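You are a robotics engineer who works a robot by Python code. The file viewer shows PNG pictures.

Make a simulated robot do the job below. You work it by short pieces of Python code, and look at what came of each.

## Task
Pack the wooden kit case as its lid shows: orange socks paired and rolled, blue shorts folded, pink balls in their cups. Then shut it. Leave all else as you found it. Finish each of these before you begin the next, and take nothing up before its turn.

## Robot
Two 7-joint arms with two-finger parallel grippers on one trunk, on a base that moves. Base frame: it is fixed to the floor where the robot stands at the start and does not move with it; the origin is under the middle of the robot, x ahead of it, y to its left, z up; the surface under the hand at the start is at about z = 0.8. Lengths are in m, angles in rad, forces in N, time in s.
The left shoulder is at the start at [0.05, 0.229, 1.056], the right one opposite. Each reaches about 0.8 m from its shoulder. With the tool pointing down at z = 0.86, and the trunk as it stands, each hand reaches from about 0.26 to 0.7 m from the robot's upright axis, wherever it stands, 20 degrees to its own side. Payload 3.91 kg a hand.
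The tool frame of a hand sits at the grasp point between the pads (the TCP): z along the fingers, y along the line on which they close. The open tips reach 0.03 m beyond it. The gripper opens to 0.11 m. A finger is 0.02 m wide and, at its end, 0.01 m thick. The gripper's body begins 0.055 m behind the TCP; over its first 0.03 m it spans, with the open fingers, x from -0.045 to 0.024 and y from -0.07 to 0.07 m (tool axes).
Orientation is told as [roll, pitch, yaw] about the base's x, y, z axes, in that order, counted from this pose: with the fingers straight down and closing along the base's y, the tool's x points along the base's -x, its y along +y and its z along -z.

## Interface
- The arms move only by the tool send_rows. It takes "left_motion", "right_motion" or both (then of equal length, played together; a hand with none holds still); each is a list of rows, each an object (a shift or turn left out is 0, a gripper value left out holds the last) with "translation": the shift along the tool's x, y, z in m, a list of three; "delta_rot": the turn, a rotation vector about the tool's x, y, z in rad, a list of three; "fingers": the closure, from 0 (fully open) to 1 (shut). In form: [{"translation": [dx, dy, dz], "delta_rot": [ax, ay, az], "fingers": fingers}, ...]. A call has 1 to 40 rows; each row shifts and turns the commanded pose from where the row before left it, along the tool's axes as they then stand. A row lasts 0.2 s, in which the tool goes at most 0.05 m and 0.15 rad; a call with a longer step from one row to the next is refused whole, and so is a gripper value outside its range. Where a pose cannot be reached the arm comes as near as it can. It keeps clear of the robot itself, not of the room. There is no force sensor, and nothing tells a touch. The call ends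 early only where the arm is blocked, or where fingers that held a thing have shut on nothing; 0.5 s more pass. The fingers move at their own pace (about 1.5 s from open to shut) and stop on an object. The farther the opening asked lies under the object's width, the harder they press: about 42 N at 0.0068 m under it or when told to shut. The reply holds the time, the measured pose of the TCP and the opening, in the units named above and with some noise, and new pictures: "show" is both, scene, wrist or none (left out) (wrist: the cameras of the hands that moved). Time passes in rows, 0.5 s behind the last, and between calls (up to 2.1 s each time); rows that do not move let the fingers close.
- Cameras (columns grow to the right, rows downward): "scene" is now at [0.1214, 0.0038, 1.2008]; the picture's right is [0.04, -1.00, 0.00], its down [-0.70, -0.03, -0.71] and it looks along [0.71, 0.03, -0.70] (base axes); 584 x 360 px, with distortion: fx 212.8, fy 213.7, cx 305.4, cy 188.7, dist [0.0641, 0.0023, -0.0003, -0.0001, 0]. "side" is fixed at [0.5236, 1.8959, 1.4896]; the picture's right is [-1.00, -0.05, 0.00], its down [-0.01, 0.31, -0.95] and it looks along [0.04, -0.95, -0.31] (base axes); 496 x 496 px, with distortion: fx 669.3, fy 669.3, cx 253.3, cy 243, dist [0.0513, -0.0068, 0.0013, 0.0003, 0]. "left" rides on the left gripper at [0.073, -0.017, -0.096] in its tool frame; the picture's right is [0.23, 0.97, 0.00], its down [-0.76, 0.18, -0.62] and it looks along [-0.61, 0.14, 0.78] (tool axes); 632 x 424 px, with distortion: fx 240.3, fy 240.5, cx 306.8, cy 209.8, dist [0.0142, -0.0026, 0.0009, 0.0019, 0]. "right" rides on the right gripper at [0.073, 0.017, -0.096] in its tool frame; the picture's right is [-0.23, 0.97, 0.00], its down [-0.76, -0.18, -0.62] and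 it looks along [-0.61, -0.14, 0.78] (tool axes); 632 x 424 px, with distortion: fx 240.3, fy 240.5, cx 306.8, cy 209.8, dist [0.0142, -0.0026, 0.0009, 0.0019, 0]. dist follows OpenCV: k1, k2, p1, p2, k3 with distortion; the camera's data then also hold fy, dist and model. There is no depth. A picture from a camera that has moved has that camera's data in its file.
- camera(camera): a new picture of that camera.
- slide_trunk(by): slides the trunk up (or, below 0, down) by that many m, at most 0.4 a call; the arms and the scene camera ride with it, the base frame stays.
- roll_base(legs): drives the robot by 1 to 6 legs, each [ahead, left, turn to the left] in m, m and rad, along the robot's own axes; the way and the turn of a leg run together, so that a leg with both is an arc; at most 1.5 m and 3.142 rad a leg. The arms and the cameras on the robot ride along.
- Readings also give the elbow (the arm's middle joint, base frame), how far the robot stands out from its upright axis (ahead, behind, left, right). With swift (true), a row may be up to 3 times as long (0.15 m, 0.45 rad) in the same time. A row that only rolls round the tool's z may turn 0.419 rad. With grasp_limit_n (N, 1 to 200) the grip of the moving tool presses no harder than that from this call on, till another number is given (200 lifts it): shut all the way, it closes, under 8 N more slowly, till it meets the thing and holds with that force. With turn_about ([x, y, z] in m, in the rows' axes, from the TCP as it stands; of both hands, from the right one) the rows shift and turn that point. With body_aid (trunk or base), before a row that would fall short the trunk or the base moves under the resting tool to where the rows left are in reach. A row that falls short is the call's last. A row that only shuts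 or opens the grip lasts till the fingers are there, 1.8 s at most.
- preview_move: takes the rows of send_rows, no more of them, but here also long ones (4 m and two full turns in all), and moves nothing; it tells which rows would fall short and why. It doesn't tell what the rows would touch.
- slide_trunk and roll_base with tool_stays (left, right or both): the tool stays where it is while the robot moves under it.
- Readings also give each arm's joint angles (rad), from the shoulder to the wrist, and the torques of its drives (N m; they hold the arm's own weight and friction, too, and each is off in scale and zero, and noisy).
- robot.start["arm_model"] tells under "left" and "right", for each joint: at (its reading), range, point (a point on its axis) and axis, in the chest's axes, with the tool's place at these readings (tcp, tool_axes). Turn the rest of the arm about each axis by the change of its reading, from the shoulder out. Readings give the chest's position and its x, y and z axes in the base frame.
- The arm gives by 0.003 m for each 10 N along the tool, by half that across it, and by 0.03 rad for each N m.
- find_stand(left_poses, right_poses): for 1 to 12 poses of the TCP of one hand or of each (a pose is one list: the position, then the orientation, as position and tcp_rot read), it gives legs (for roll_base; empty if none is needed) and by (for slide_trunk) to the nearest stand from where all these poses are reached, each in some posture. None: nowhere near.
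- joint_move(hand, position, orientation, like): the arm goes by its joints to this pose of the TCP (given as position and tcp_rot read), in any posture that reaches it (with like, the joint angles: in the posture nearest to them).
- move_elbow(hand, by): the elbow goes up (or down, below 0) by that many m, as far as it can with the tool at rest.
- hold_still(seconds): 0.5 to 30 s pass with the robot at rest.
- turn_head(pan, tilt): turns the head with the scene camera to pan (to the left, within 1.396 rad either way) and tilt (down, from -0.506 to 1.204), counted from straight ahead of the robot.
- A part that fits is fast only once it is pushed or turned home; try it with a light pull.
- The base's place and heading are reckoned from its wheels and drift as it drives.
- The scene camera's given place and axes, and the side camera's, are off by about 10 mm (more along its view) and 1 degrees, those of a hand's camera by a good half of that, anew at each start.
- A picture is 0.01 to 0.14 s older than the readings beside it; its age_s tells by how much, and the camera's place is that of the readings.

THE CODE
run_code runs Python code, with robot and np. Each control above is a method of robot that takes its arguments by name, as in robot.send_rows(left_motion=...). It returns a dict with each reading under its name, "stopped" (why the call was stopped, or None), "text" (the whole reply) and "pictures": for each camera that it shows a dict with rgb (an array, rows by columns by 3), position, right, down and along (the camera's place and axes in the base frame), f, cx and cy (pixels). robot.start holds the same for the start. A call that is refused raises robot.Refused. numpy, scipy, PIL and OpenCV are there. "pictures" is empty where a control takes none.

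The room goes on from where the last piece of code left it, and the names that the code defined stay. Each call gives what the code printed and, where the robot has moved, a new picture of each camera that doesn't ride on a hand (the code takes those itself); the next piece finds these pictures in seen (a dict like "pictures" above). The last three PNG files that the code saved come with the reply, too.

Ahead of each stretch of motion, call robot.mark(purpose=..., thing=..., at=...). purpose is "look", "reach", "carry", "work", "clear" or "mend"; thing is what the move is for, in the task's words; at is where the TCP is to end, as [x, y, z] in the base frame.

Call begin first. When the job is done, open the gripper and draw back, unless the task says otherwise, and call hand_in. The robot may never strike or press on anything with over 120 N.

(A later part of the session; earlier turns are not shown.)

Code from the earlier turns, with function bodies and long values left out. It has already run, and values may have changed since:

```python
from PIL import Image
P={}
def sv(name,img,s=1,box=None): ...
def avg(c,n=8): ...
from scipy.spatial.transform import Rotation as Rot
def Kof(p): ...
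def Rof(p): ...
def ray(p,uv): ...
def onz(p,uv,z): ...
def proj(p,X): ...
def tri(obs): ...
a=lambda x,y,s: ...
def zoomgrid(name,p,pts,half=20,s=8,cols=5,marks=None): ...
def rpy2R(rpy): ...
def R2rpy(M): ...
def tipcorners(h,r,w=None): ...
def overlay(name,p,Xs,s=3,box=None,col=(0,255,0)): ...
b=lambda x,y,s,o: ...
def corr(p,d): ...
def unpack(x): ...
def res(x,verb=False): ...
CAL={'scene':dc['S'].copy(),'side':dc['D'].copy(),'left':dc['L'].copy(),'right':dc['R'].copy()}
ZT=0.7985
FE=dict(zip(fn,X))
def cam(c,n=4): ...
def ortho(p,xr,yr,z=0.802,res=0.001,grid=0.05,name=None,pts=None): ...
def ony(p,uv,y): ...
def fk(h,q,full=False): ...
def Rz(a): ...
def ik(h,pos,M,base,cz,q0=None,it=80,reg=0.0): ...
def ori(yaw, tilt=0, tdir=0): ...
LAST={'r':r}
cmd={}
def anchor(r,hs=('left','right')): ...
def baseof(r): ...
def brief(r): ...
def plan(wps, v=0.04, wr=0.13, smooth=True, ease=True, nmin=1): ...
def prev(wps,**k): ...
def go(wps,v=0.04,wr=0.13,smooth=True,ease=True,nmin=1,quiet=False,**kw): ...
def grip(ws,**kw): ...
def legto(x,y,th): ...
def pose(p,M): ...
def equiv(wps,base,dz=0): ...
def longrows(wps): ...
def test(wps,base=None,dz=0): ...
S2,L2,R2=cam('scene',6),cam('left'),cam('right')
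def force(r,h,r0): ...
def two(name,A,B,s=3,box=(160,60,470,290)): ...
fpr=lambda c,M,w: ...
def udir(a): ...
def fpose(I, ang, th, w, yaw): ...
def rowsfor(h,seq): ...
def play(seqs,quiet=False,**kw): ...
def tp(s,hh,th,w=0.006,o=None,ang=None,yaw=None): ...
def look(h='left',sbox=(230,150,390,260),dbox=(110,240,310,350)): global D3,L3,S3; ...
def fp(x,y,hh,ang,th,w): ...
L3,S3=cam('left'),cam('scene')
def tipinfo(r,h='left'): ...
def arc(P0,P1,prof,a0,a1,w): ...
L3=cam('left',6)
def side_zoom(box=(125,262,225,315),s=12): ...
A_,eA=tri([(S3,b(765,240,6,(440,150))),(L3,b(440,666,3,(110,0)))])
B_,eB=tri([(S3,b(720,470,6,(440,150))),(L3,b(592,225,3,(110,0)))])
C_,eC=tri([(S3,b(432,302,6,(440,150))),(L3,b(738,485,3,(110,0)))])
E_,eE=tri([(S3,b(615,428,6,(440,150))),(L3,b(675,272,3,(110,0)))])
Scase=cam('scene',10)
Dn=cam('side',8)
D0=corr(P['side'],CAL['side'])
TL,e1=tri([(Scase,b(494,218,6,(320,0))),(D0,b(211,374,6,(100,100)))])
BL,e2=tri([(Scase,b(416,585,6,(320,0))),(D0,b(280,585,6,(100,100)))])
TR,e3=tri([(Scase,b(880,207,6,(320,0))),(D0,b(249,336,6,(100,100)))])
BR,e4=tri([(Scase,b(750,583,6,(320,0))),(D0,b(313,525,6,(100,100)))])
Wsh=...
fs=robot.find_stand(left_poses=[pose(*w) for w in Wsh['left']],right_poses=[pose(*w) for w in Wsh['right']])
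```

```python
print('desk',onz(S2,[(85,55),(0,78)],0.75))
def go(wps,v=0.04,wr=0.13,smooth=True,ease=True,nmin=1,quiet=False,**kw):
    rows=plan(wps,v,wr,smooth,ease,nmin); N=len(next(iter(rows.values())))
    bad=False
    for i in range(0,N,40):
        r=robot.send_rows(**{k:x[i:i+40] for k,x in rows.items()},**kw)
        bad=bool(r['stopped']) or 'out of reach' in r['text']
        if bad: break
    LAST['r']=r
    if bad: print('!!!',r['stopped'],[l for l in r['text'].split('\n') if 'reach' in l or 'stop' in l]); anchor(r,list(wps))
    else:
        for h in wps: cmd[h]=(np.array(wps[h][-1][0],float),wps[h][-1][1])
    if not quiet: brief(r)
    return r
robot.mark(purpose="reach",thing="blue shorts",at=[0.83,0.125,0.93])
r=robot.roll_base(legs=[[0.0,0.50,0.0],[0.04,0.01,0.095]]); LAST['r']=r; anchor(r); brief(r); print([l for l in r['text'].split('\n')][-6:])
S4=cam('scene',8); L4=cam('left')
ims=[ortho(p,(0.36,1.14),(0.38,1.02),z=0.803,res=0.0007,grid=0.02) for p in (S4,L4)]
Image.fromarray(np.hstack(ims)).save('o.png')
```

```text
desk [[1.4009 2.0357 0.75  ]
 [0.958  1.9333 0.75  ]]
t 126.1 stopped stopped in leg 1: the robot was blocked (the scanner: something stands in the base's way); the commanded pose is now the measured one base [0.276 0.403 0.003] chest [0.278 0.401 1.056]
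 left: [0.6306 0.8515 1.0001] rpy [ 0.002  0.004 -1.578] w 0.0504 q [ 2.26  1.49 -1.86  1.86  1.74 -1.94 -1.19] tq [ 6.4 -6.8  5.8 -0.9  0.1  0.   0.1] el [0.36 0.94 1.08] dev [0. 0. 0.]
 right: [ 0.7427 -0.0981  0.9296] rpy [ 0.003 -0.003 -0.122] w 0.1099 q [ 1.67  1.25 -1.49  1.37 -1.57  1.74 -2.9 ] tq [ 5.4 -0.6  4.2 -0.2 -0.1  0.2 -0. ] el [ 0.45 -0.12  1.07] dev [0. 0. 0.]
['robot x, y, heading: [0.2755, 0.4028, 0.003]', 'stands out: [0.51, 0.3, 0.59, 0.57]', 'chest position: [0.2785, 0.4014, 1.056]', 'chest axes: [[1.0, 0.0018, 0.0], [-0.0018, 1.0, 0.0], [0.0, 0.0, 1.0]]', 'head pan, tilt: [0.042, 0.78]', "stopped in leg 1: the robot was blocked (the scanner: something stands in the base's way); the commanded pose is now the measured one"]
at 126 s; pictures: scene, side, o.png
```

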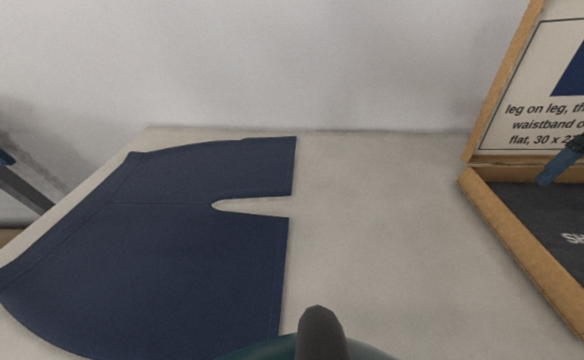

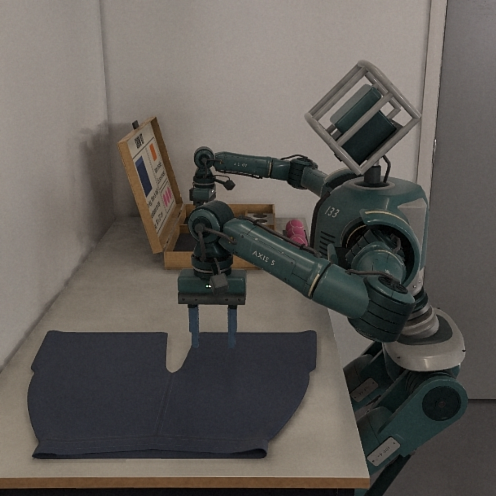

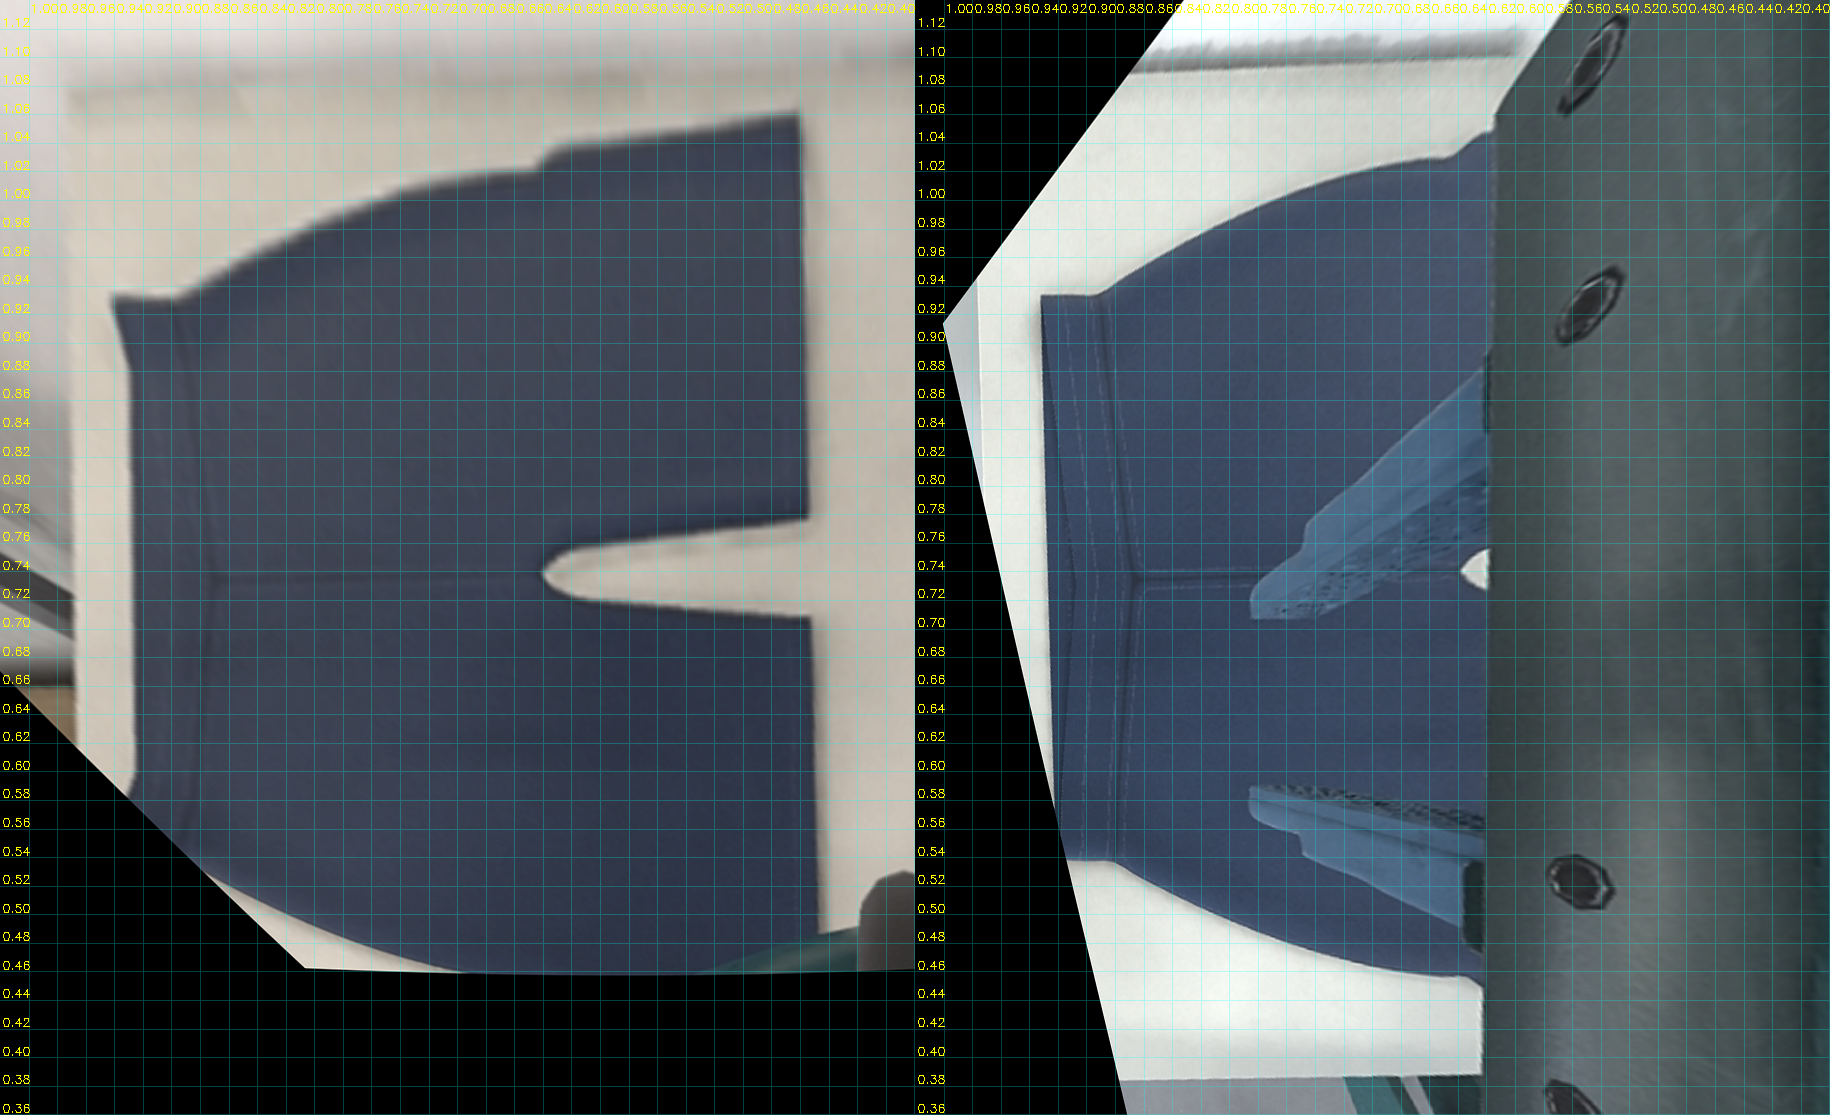

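```python
sv('l.png',L4['rgb'],2); D4=cam('side',4); sv('d.png',np.clip(D4['rgb'].astype(float)*1.8,0,255),5,(300,280,496,496))
print(r['text'][-700:])
for nm,ls,rs in [('left far waist',[pose((0.92,0.912,0.83),ori(-90))],None),('left far waist lean',[pose((0.915,0.912,0.83),ori(0,30,30))],None),('right far hem',None,[pose((1.03,0.47,0.83),ori(0,25,0))]),
   ('near corners',[pose((0.545,0.912,0.83),ori(-90,10,0))],[pose((0.44,0.47,0.83),ori(-90,10,0))]),
   ('both lean',[pose((0.90,0.90,0.83),ori(20,35,20))],[pose((1.02,0.47,0.83),ori(0,35,0))])]:
    kw={}
    if ls: kw['left_poses']=ls
    if rs: kw['right_poses']=rs
    print(nm,robot.find_stand(**kw)['text'].replace('\n',' '))
```

```text
.938, 1.0791]
right_position: [0.7427, -0.0981, 0.9296]
right_tcp_rot: [0.003, -0.003, -0.122]
right_grip_width: 0.1099
right_joint angles: [1.667, 1.248, -1.494, 1.367, -1.573, 1.737, -2.897]
right_joint torques: [5.42, -0.6, 4.17, -0.22, -0.09, 0.22, -0.02]
right_elbow: [0.4459, -0.1151, 1.0691]
trunk travel left (down, up): [-0.276, 0.227]
robot x, y, heading: [0.2755, 0.4028, 0.003]
stands out: [0.51, 0.3, 0.59, 0.57]
chest position: [0.2785, 0.4014, 1.056]
chest axes: [[1.0, 0.0018, 0.0], [-0.0018, 1.0, 0.0], [0.0, 0.0, 1.0]]
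head pan, tilt: [0.042, 0.78]
stopped in leg 1: the robot was blocked (the scanner: something stands in the base's way); the commanded pose is now the measured one
left far waist legs: None by: None
left far waist lean legs: [] by: 0.0
right far hem legs: [[-0.075, -0.075, 0.0], [0.0, 0.0, 1.571]] by: 0.0
near corners legs: [[-0.075, 0.0, 0.0]] by: 0.0
both lean legs: None by: None
at 126 s; pictures: scene, side, l.png, d.png
```

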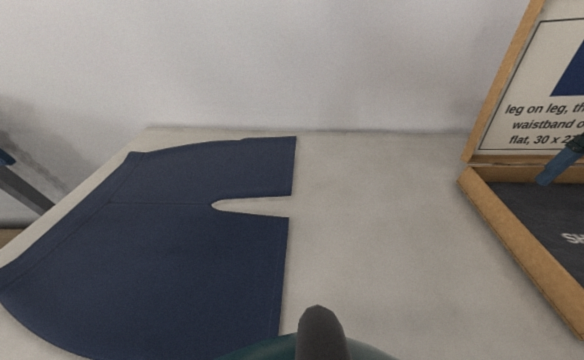

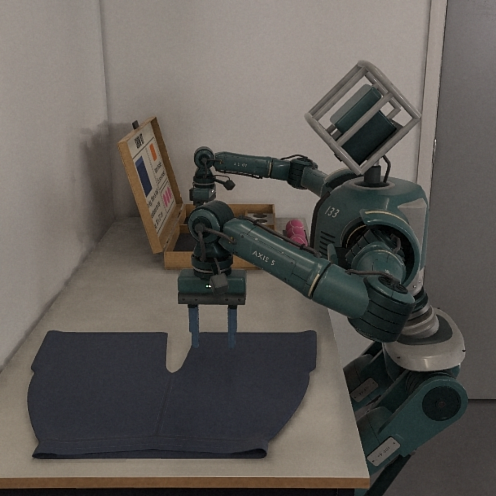

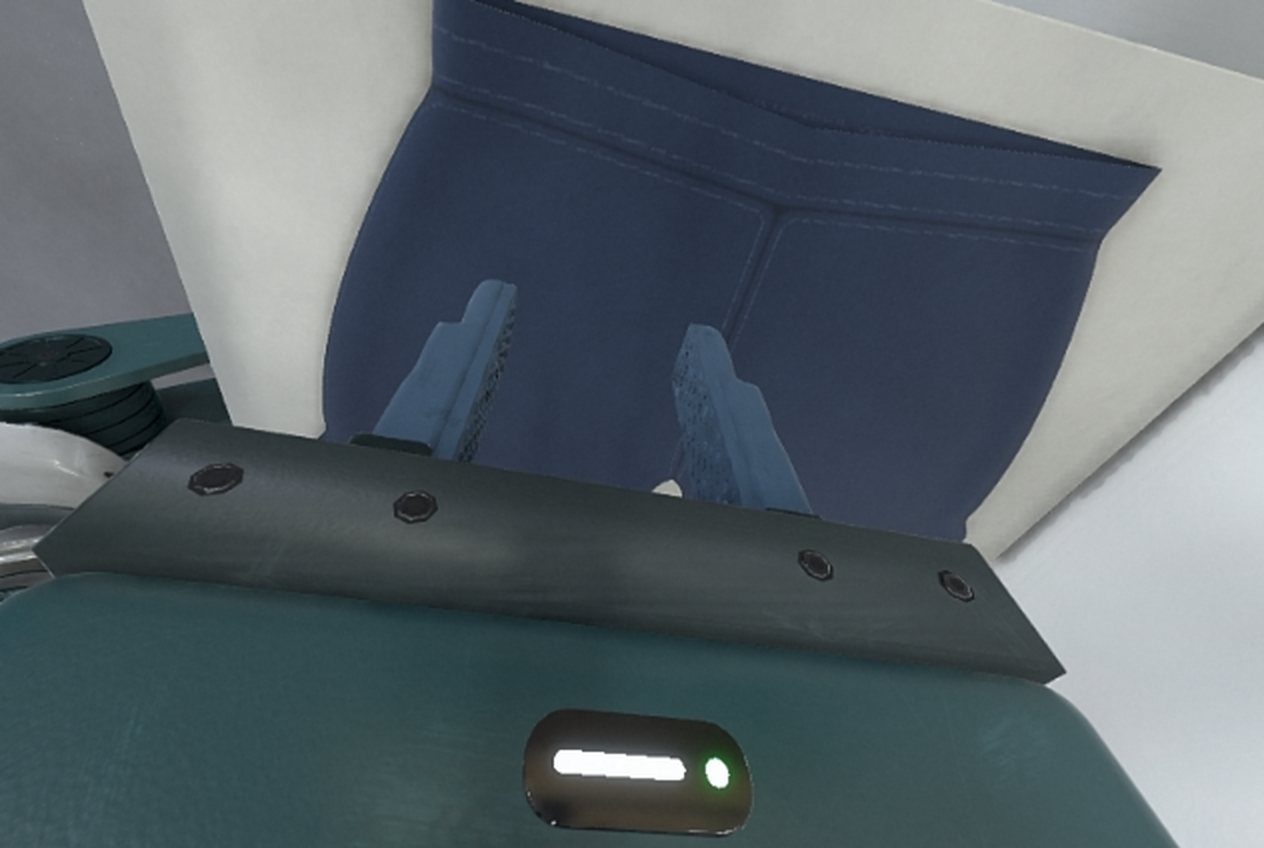

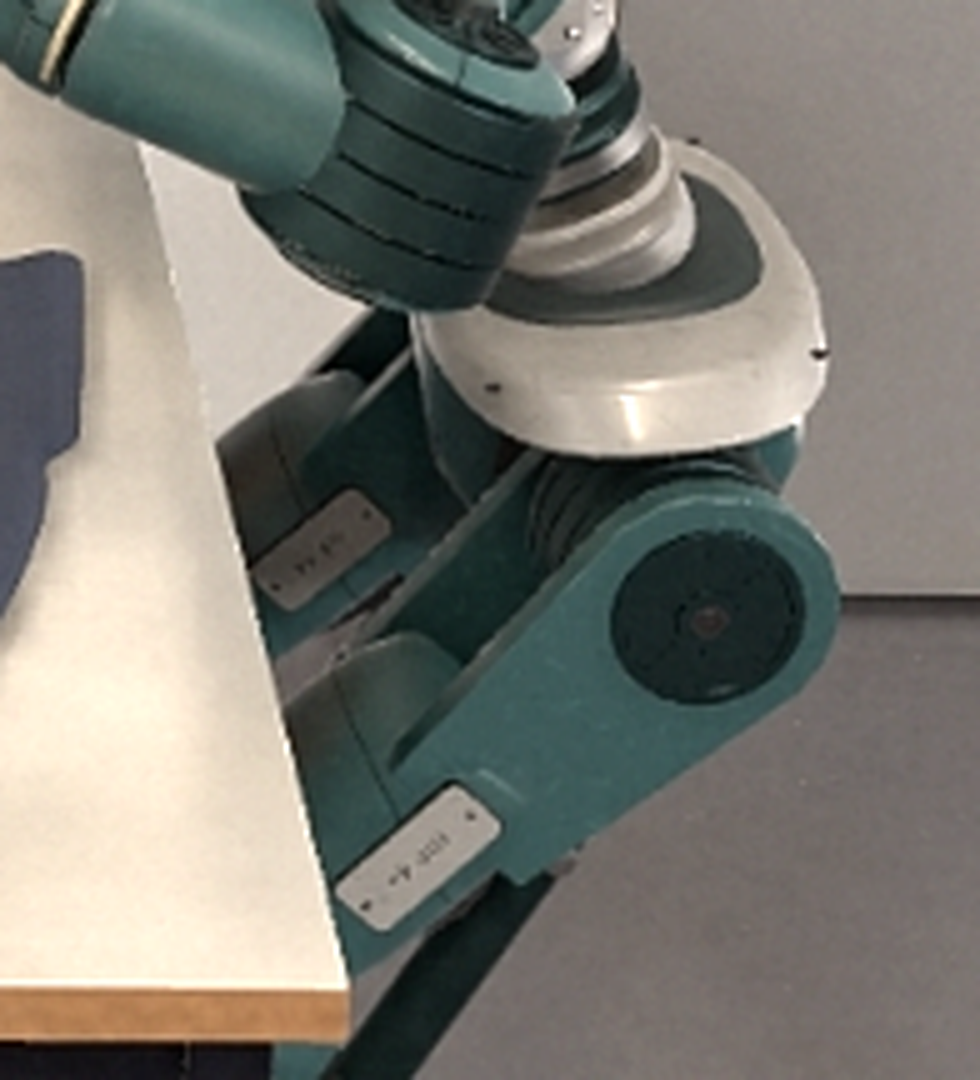

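```python
def stand(**kw):
    f=robot.find_stand(**kw); legs=f.get('legs')
    if legs is None: return None
    x,y,t=baseof(LAST['r'])
    for a_,l_,d_ in legs:
        v=Rz(t+d_/2)@[a_,l_,0]*np.sinc(d_/2/np.pi); x+=v[0];y+=v[1];t+=d_
    return np.round([x,y,t,f.get('by')],3)
for X_ in (0.55,0.65,0.75,0.85):
    for Y_ in (0.3,0.55,0.7,0.85,1.0):
        print(X_,Y_,stand(left_poses=[pose((X_,Y_+0.25,0.9),ori(0))],right_poses=[pose((X_,Y_-0.25,0.9),ori(0))]))
print('S2',stand(left_poses=[pose((0.555,0.92,0.83),ori(0))],right_poses=[pose((0.715,0.92,0.83),ori(180))]),stand(left_poses=[pose((0.715,0.92,0.83),ori(180))],right_poses=[pose((0.555,0.92,0.83),ori(0))]))
```

```text
0.55 0.3 [0.278 0.401 0.002 0.   ]
0.55 0.55 [0.278 0.401 0.002 0.   ]
0.55 0.7 [0.278 0.401 0.002 0.   ]
0.55 0.85 [0.203 0.476 0.002 0.   ]
0.55 1.0 [0.203 0.626 0.002 0.   ]
0.65 0.3 [0.278 0.401 0.002 0.   ]
0.65 0.55 [0.278 0.401 0.002 0.   ]
0.65 0.7 [0.278 0.401 0.002 0.   ]
0.65 0.85 [0.203 0.626 0.002 0.   ]
0.65 1.0 [0.202 1.226 0.002 0.   ]
0.75 0.3 [0.278 0.401 0.002 0.   ]
0.75 0.55 [0.278 0.401 0.002 0.   ]
0.75 0.7 [0.203 0.626 0.002 0.   ]
0.75 0.85 [0.203 0.626 0.002 0.   ]
0.75 1.0 [0.202 1.226 0.002 0.   ]
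0.85 0.3 [0.278 0.401 0.002 0.   ]
0.85 0.55 [0.278 0.401 0.002 0.   ]
0.85 0.7 None
0.85 0.85 None
0.85 1.0 None
S2 None [0.203 0.626 0.264 0.   ]
at 126 s; pictures: scene, side
```

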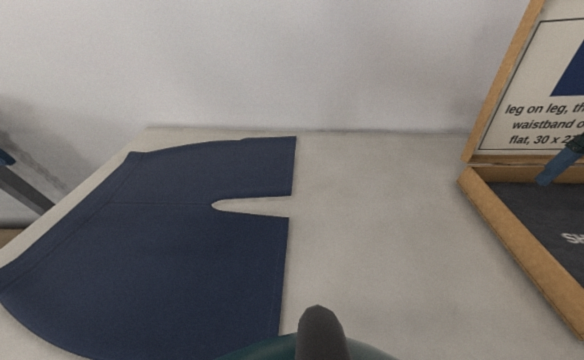

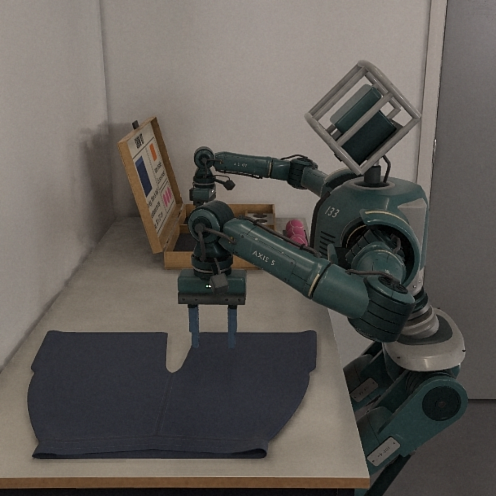

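```python
def cpose(c,hh,alpha,yaw,lean,ldir,w=0.0,tilt=0.0):
    # c: xy of the midpoint between the fingers' lowest tip edges; hh: its height over the table
    M=ori(yaw,lean,ldir)
    if tilt: d=np.radians(alpha+180); M=Rot.from_rotvec(np.array([np.sin(d),-np.cos(d),0])*np.radians(tilt)).as_matrix()@M
    sx=-np.sign(M[2,0]) if abs(M[2,0])>0.03 else 0
    return np.array([c[0],c[1],ZT+hh])-M@[0.01*sx,0,0.03],M
aR,aL=-60,55
yR,yL=aR-90,aL-90     # tool +y points outward along alpha
cR=np.array([1.035,0.474]); cL=np.array([0.915,0.917])
def mir(c):
    o=np.array([0.7435,0.455]); t=np.array([-0.0105,0.475]); t/=np.linalg.norm(t); d=np.array(c)-o; return o+2*(d@t)*t-d
print(mir(cR),mir(cL),mir((1.06,0.46)),mir((0.933,0.935)))
for base in [(0.255,0.58,0.07),(0.255,0.58,0.12),(0.25,0.56,0.14)]:
    for lr,ll in ((38,20),(36,26)):
        pr=cpose(cR,0.002,aR,yR,lr,aR+90); pl=cpose(cL,0.002,aL,yL,ll,aL-90)
        out=[]
        for h,(p,M) in (('right',pr),('left',pl)):
            q0=LAST['r'][h+'_joint angles'] if h=='left' else [1.44,0.1,-1.34,0.46,-1.99,1.2,0]
            q,e,el=ik(h,p,M,base,1.056,q0); out.append((round(e,3),q.round(2)))
        print(base,lr,ll,out)
```

```text
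[0.4514 0.4611] [0.5518 0.909 ] [0.4271 0.446 ] [0.533  0.9262]
(0.255, 0.58, 0.07) 38 20 [(np.float64(0.0), array([ 1.4 ,  0.07, -1.12,  0.22, -1.77,  0.88, -0.44])), (np.float64(0.0), array([ 1.6 ,  0.47, -1.91,  0.64,  2.05, -1.1 , -0.61]))]
(0.255, 0.58, 0.07) 36 26 [(np.float64(0.005), array([ 1.41,  0.07, -1.16,  0.21, -1.75,  0.9 , -0.42])), (np.float64(0.0), array([ 1.61,  0.57, -1.91,  0.79,  2.08, -0.97, -0.59]))]
(0.255, 0.58, 0.12) 38 20 [(np.float64(0.0), array([ 1.35,  0.27, -1.18,  0.52, -1.82,  0.9 , -0.24])), (np.float64(0.0), array([ 1.57,  0.34, -1.89,  0.48,  2.07, -1.14, -0.68]))]
(0.255, 0.58, 0.12) 36 26 [(np.float64(0.0), array([ 1.37,  0.22, -1.17,  0.43, -1.81,  0.93, -0.29])), (np.float64(0.0), array([ 1.58,  0.46, -1.89,  0.67,  2.09, -1.01, -0.65]))]
(0.25, 0.56, 0.14) 38 20 [(np.float64(0.0), array([ 1.35,  0.24, -1.18,  0.48, -1.83,  0.89, -0.23])), (np.float64(0.007), array([ 1.52,  0.23, -1.86,  0.22,  2.11, -1.21, -0.83]))]
(0.25, 0.56, 0.14) 36 26 [(np.float64(0.0), array([ 1.38,  0.18, -1.16,  0.36, -1.81,  0.92, -0.29])), (np.float64(0.0), array([ 1.54,  0.36, -1.85,  0.45,  2.14, -1.08, -0.79]))]
at 126 s; pictures: none, as the robot has not moved
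```

```python
robot.mark(purpose="reach",thing="blue shorts",at=[0.77,0.14,0.93])
r=robot.roll_base(legs=[[-0.03,0.06,0.0],[0.012,0.12,0.118]]); LAST['r']=r; anchor(r); brief(r)
S4=cam('scene',8)
ortho(S4,(0.36,1.14),(0.38,1.02),z=0.803,res=0.0007,grid=0.02,name='o.png',pts=[FE[k] for k in('hemN','hemNi','hemFi')])
```

```text
t 128.9 stopped None base [0.255 0.579 0.118] chest [0.252 0.579 1.056]
 left: [0.5493 1.067  1.    ] rpy [ 0.002  0.004 -1.462] w 0.0504 q [ 2.26  1.49 -1.86  1.86  1.74 -1.94 -1.19] tq [ 6.5 -6.9  5.7 -1.2  0.1  0.  -0. ] el [0.28 1.12 1.08] dev [0. 0. 0.]
 right: [0.7712 0.1373 0.9296] rpy [ 0.003 -0.003 -0.005] w 0.1099 q [ 1.67  1.25 -1.49  1.37 -1.57  1.74 -2.9 ] tq [ 5.1  0.   4.2 -0.4 -0.1  0.2 -0. ] el [0.48 0.09 1.07] dev [0. 0. 0.]
at 129 s; pictures: scene, side, o.png
```

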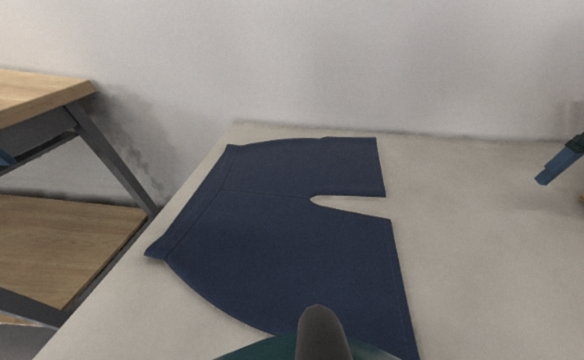

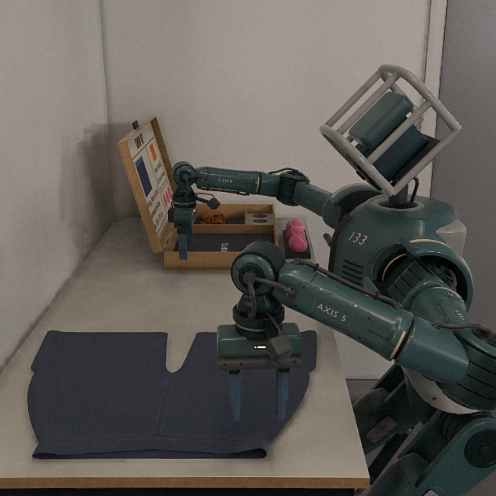

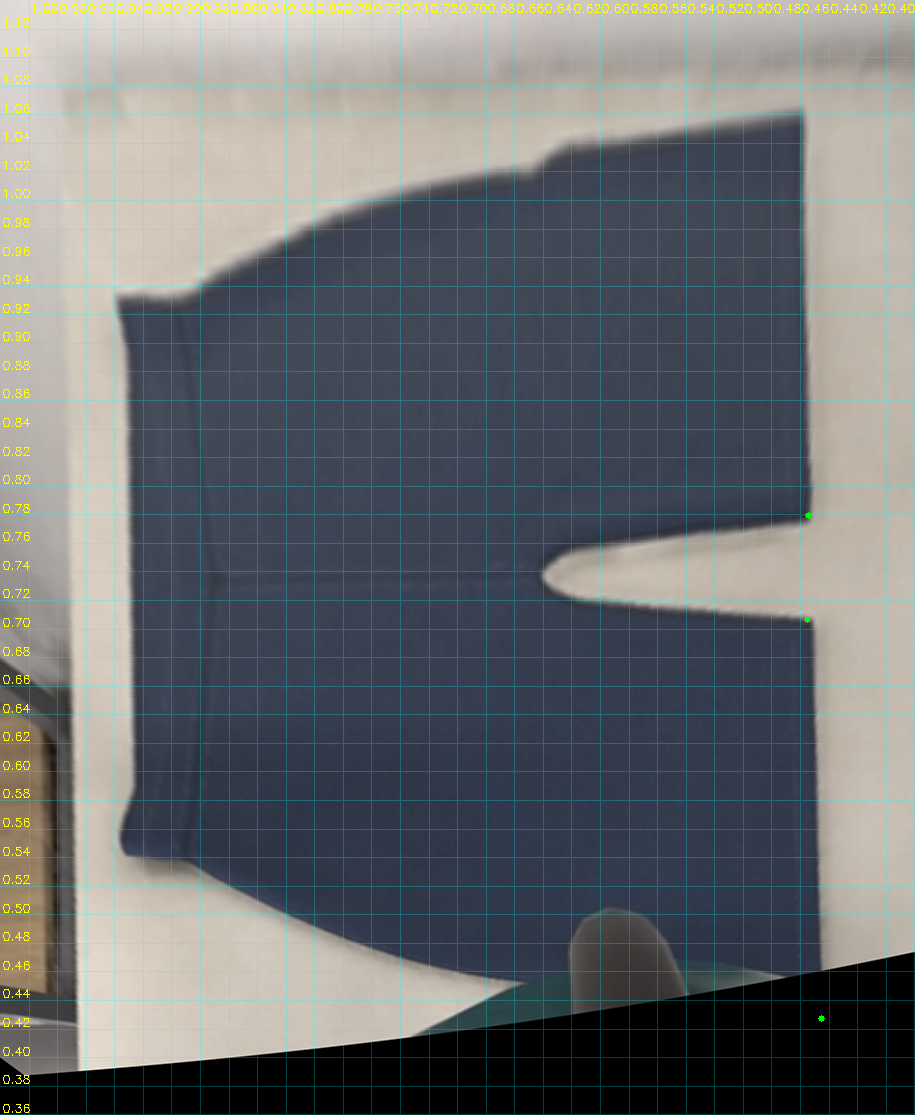

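```python
S=cam('scene',4); D=cam('side',4)
sv('s.png',S['rgb'],2); sv('d.png',D['rgb'],2)
ortho(S,(0.35,1.12),(0.3,1.0),z=ZT,name='o.png')
```

```text
at 129 s; pictures: s.png, d.png, o.png
```

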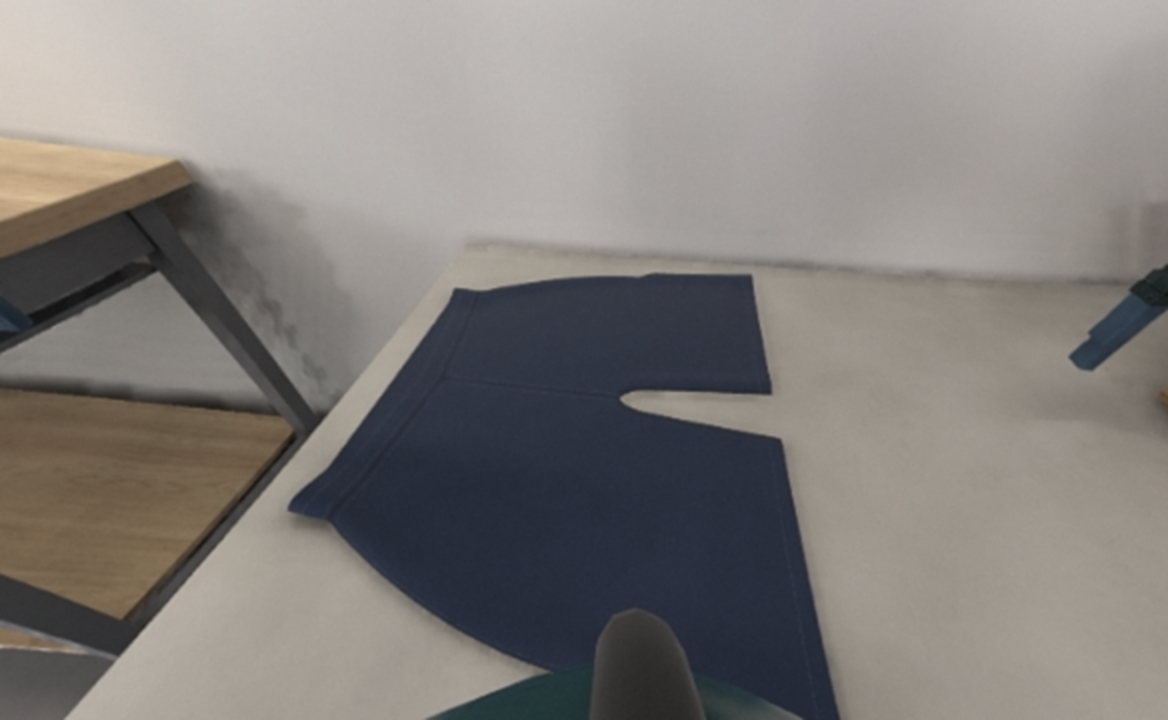

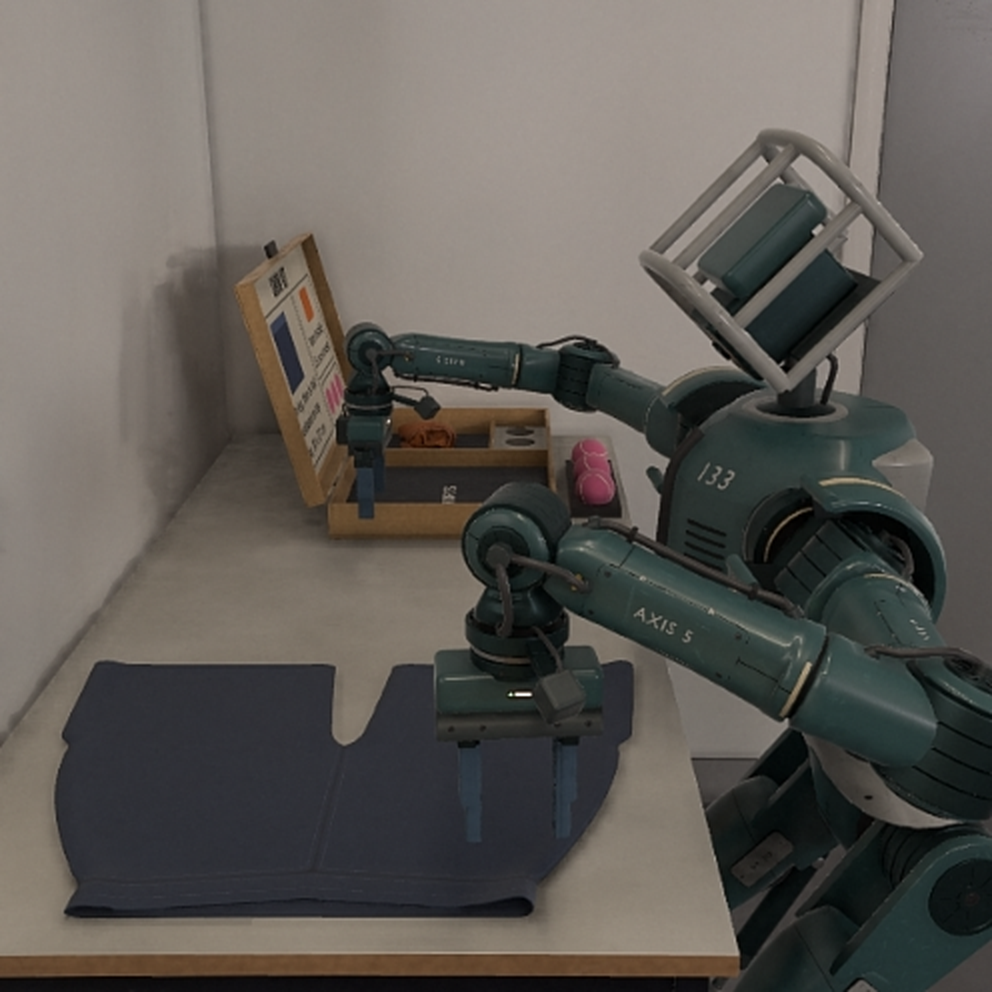

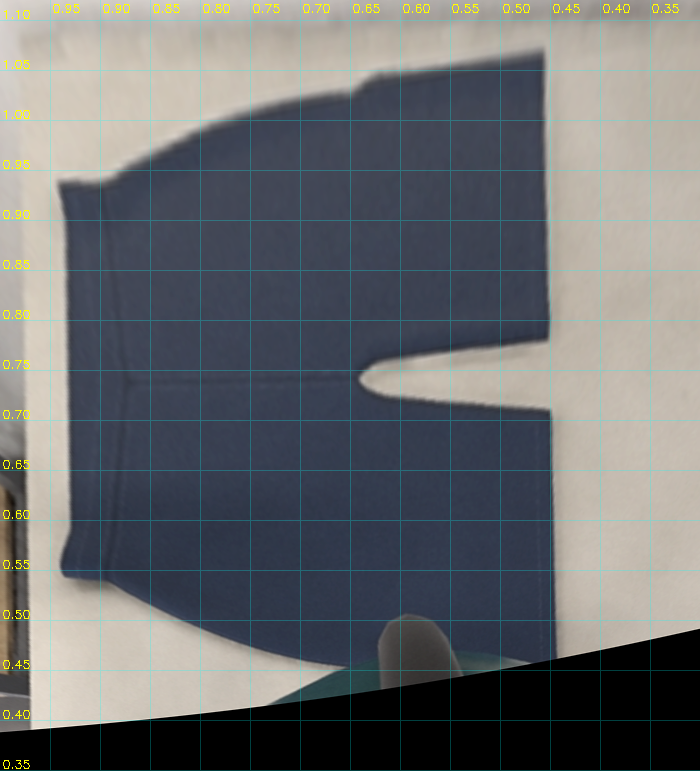

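```python
IR=np.array([1.022,0.495]); IL=np.array([0.902,0.898]); wR=wL=0.046
u2=lambda a:udir(a)[:2]
def gR(w,hh,lean=36): return cpose(IR+u2(aR)*w/2,hh,aR,yR,lean,aR+90)
def gL(w,hh,lean=22): return cpose(IL+u2(aL)*w/2,hh,aL,yL,lean,aL-90)
for le in (32,34,36,38):
    W={'right':[gR(wR,0.03,le),gR(wR,-0.003,le),gR(0,-0.003,le)]}
    test(W)
for le in (14,18,22):
    W={'left':[gL(wL,0.03,le),gL(wL,-0.003,le),gL(0,-0.003,le)]}
    test(W)
print(gR(wR,0),gL(wL,0))
```

```text
None 0 right hand would fall short: row 1, 2 (row 1: the arm is stretched; short by 0.009 m and 0.052 rad; another posture of the arm reaches the last pose; with body_aid the robot looks for a place from which the rows are in reach)
None 0 every row is in reach
None 0 every row is in reach
None 0 every row is in reach
None 0 left hand would fall short: row 1, 2 (row 1: the arm is stretched; short by 0.011 m and 0.017 rad; another posture of the arm reaches the last pose; with body_aid the robot looks for a place from which the rows are in reach)
None 0 every row is in reach
None 0 every row is in reach
(array([1.0252, 0.4703, 0.8286]), array([[ 0.7006,  0.5   ,  0.509 ],
       [ 0.4045, -0.866 ,  0.2939],
       [ 0.5878,  0.    , -0.809 ]])) (array([0.9136, 0.918 , 0.8301]), array([[-0.7595,  0.5736,  0.3069],
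       [ 0.5318,  0.8192, -0.2149],
       [-0.3746, -0.    , -0.9272]]))
at 129 s; pictures: scene, side
```

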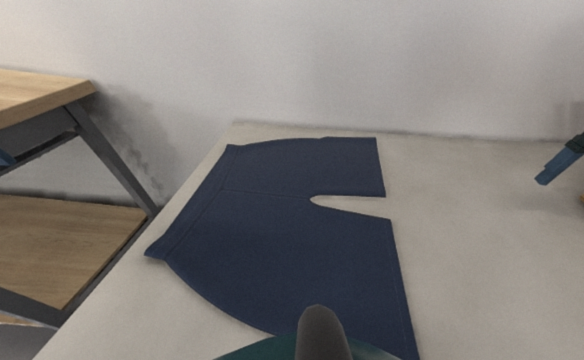

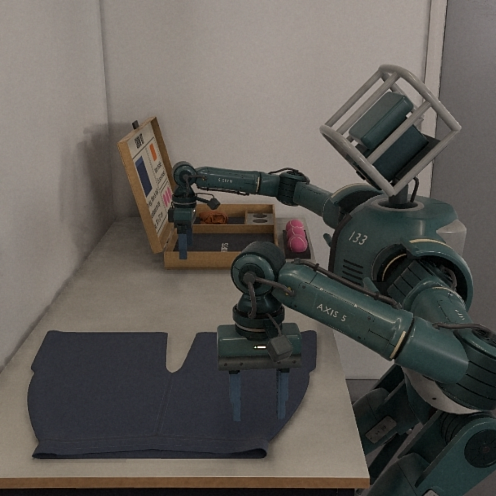

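```python
leR,leL=35,20
mR=((0.88,0.32,0.91),ori(-75,16,20),wR)
mL=((0.75,0.985,0.94),ori(-58,8,-20),wL)
W={'right':[mR,(*gR(wR,0.028,leR),wR)],'left':[mL,(*gL(wL,0.028,leL),wL)]}
rows=plan(W,0.04,0.13,True,True,1); print(len(rows['left_motion']))
pv=robot.preview_move(**rows); print(pv['text'])
if 'every row' in pv['text']:
    robot.mark(purpose='reach',thing='blue shorts',at=list(gR(0,0,leR)[0]))
    r=go(W)
    Lc=cam('left'); Rc=cam('right'); sv('l.png',Lc['rgb'],2); sv('r.png',Rc['rgb'],2)
```

```text
23
every row is in reach
t 134.0 stopped None base [0.255 0.579 0.118] chest [0.252 0.579 1.057]
 left: [0.9144 0.9179 0.8589] rpy [ 0.    -0.349 -0.614] w 0.0466 q [ 1.58  0.33 -1.75  0.44  1.95 -1.22 -0.68] tq [18.6  0.7  3.  -1.3  0.2  0.4  0.1] el [0.56 0.93 1.06] dev [-0.1  0.6  0.8]
 right: [1.0259 0.4704 0.8569] rpy [-0.008  0.611 -2.625] w 0.0463 q [ 1.46  0.19 -1.35  0.35 -1.61  0.95 -0.32] tq [11.9  1.7  1.4  1.4 -0.  -0.4  0. ] el [0.64 0.36 1.03] dev [ 0.2 -0.2  0.1]
at 134 s; pictures: scene, side, l.png, r.png
```

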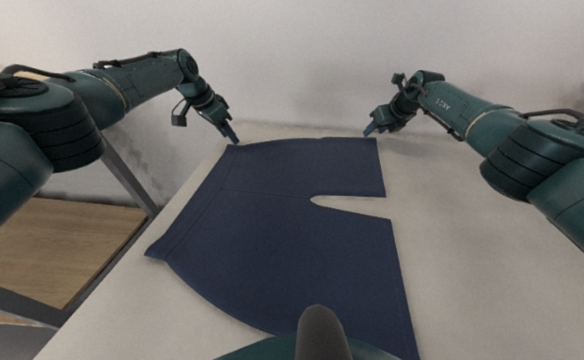

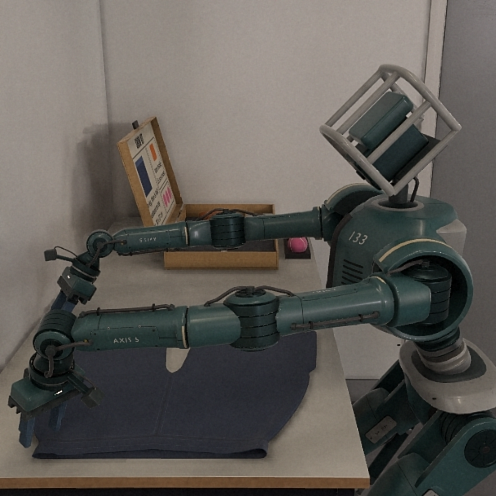

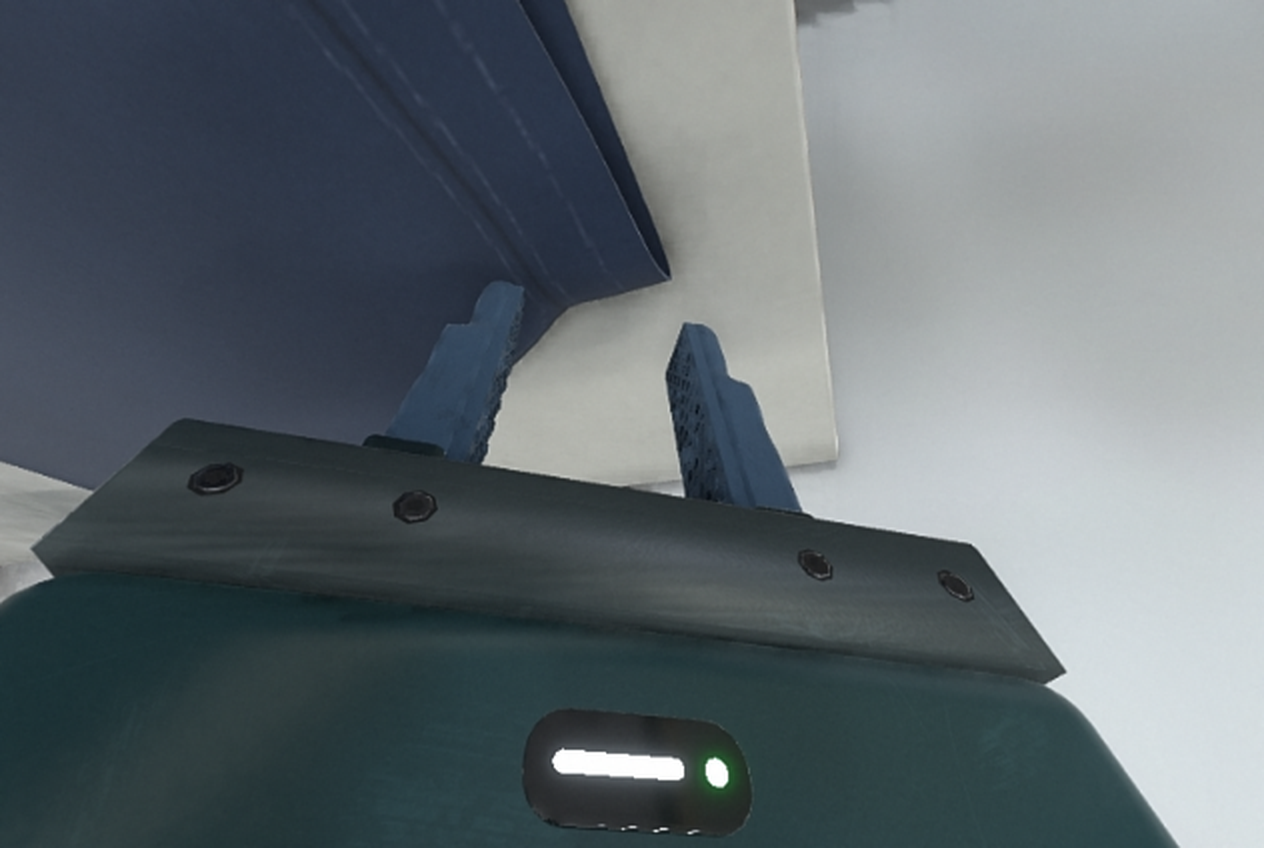

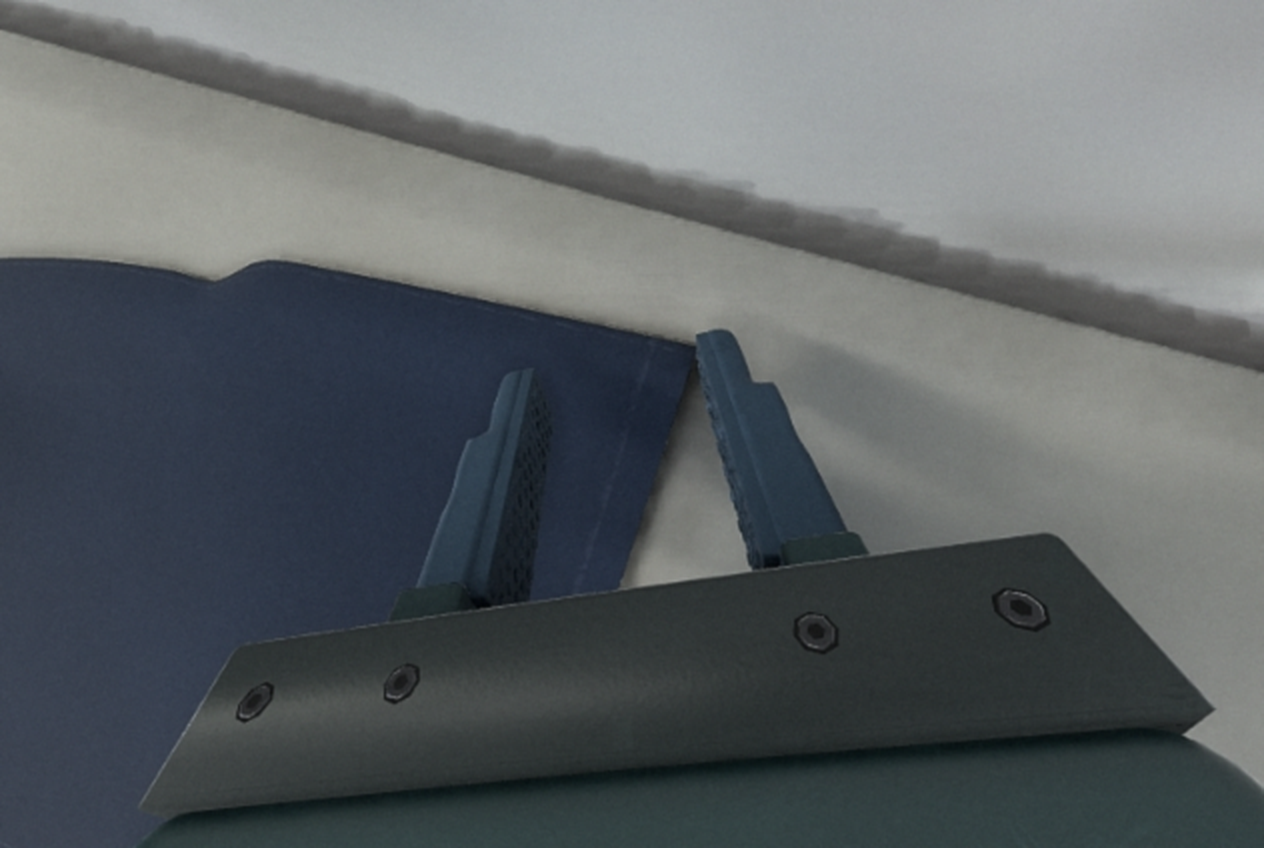

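```python
print('R corner',onz(Rc,(348,173.5),ZT+0.002),'hem pt',onz(Rc,(311,293),ZT+0.002),'step',onz(Rc,(108,141),ZT+0.002))
print('L corner',onz(Lc,(335,139),ZT+0.008),onz(Lc,(335,139),ZT+0.002),'band base',onz(Lc,(284,154),ZT+0.004),'edge low',onz(Lc,(283,0),ZT+0.001),'edge top',onz(Lc,(260,0),ZT+0.008))
# projected finger tips vs picture
for h,C in(('right',Rc),('left',Lc)):
    p,M=cmd[h]
    print(h,[np.round(proj(C,p+M@[0.01,s*0.023,0.03])*2) for s in(-1,1)])
a=ortho(Rc,(0.96,1.12),(0.40,0.56),z=ZT+0.002,res=0.00025,grid=0.01,pts=[IR,IR+u2(aR)*wR])
b_=ortho(Lc,(0.83,0.99),(0.83,0.99),z=ZT+0.004,res=0.00025,grid=0.01,pts=[IL,IL+u2(aL)*wL])
Image.fromarray(np.hstack([b_[:640,:640],a[:640,:640]])).save('o.png')
D=cam('side',4); sv('d.png',D['rgb'],6,(0,370,160,480))
```

```text
R corner [1.0605 0.4599 0.8005] hem pt [0.9684 0.4565 0.8005] step [1.0257 0.6483 0.8005]
L corner [0.9293 0.9321 0.8065] [0.9345 0.9305 0.8005] band base [0.9344 0.8922 0.8025] edge low [0.8561 0.9306 0.7995] edge top [0.8511 0.9237 0.8065]
right [array([532., 369.]), array([689., 336.])]
left [array([525., 286.]), array([680., 320.])]
at 134 s; pictures: o.png, d.png
```

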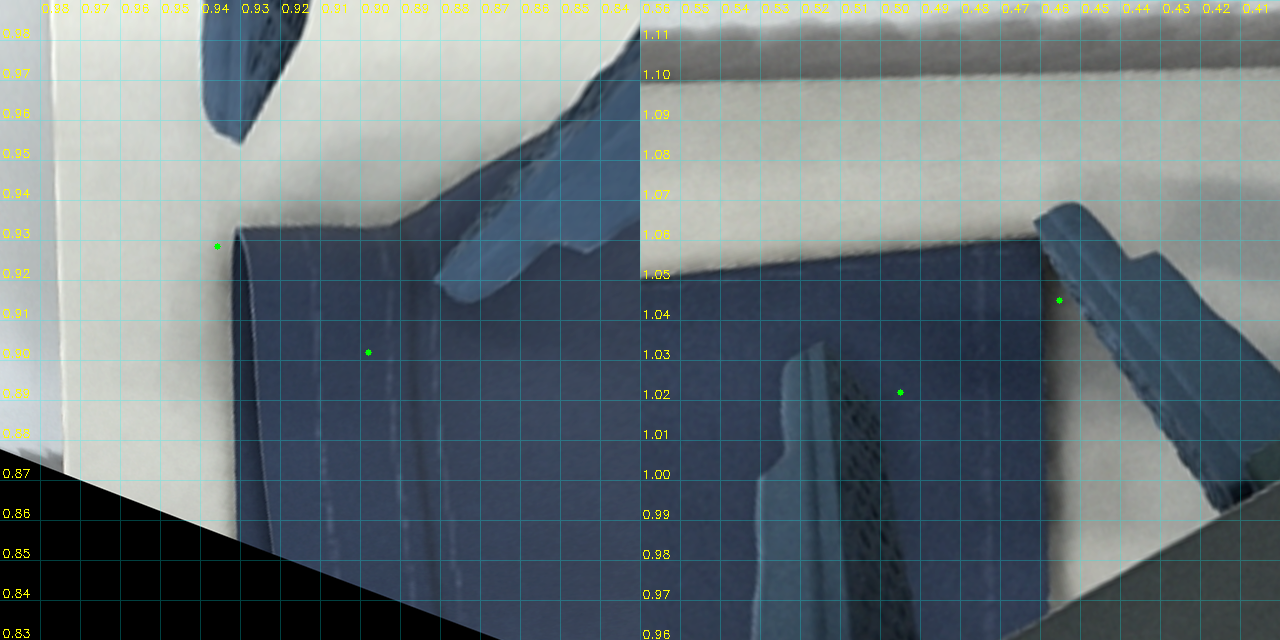

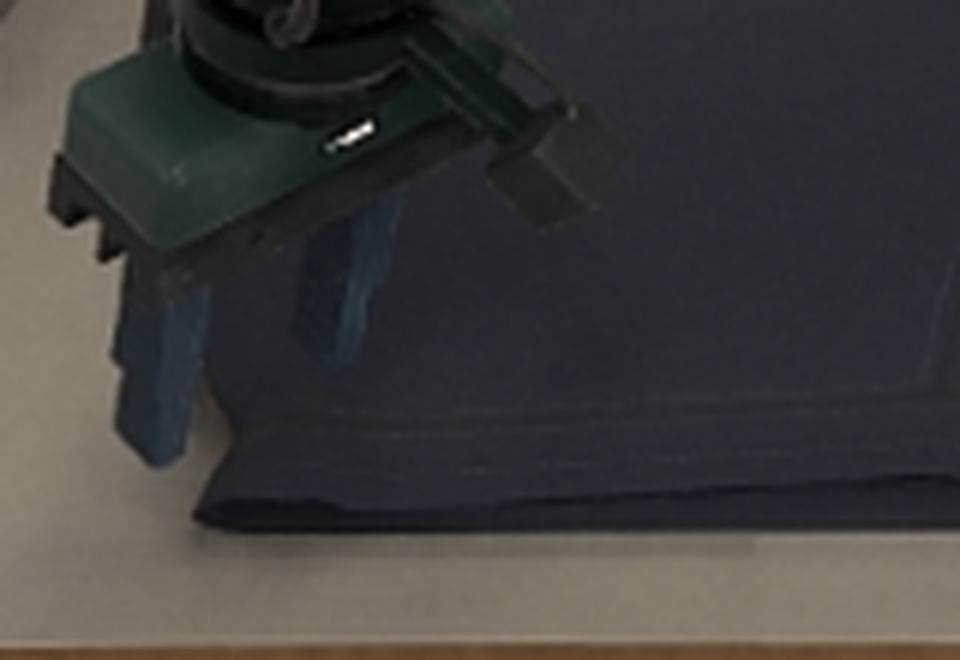

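```python
IL=np.array([0.899,0.900]); wL=0.05
r0=LAST['r']
r=go({'right':[(*gR(wR,-0.002,leR),wR)],'left':[(*gL(wL,-0.003,leL),wL)]},v=0.012)
for h in('left','right'): print(h,force(r,h,r0).round(1))
def both(box=(150,40,450,280),sc=3,name='h.png'):
    global Lc,Rc
    Lc=cam('left'); Rc=cam('right')
    ims=[Image.fromarray(C['rgb']).crop(box) for C in(Lc,Rc)]
    ims=[i.resize((i.width*sc,i.height*sc),Image.LANCZOS) for i in ims]
    Image.fromarray(np.hstack([np.array(i) for i in ims])).save(name)
both()
D=cam('side',4); sv('d.png',D['rgb'],5,(0,280,200,480))
```

```text
t 135.3 stopped None base [0.255 0.579 0.118] chest [0.25  0.579 1.057]
 left: [0.9128 0.9213 0.8327] rpy [ 0.    -0.356 -0.611] w 0.0504 q [ 1.52  0.33 -1.73  0.42  1.94 -1.18 -0.7 ] tq [13.6  0.9  2.2 -0.9 -0.2 -0.1 -0.1] el [0.56 0.93 1.04] dev [0.2 0.3 5.6]
 right: [1.0258 0.4707 0.8326] rpy [-0.003  0.616 -2.62 ] w 0.0463 q [ 1.43  0.14 -1.34  0.25 -1.59  0.91 -0.39] tq [ 8.2  1.2  0.1  1.1 -0.3  0.1 -0. ] el [0.64 0.37 1.02] dev [0.1 0.1 5.8]
left [0.9 0.2 7.1]
right [-0.7 -0.7  5.7]
at 135 s; pictures: scene, side, h.png, d.png
```

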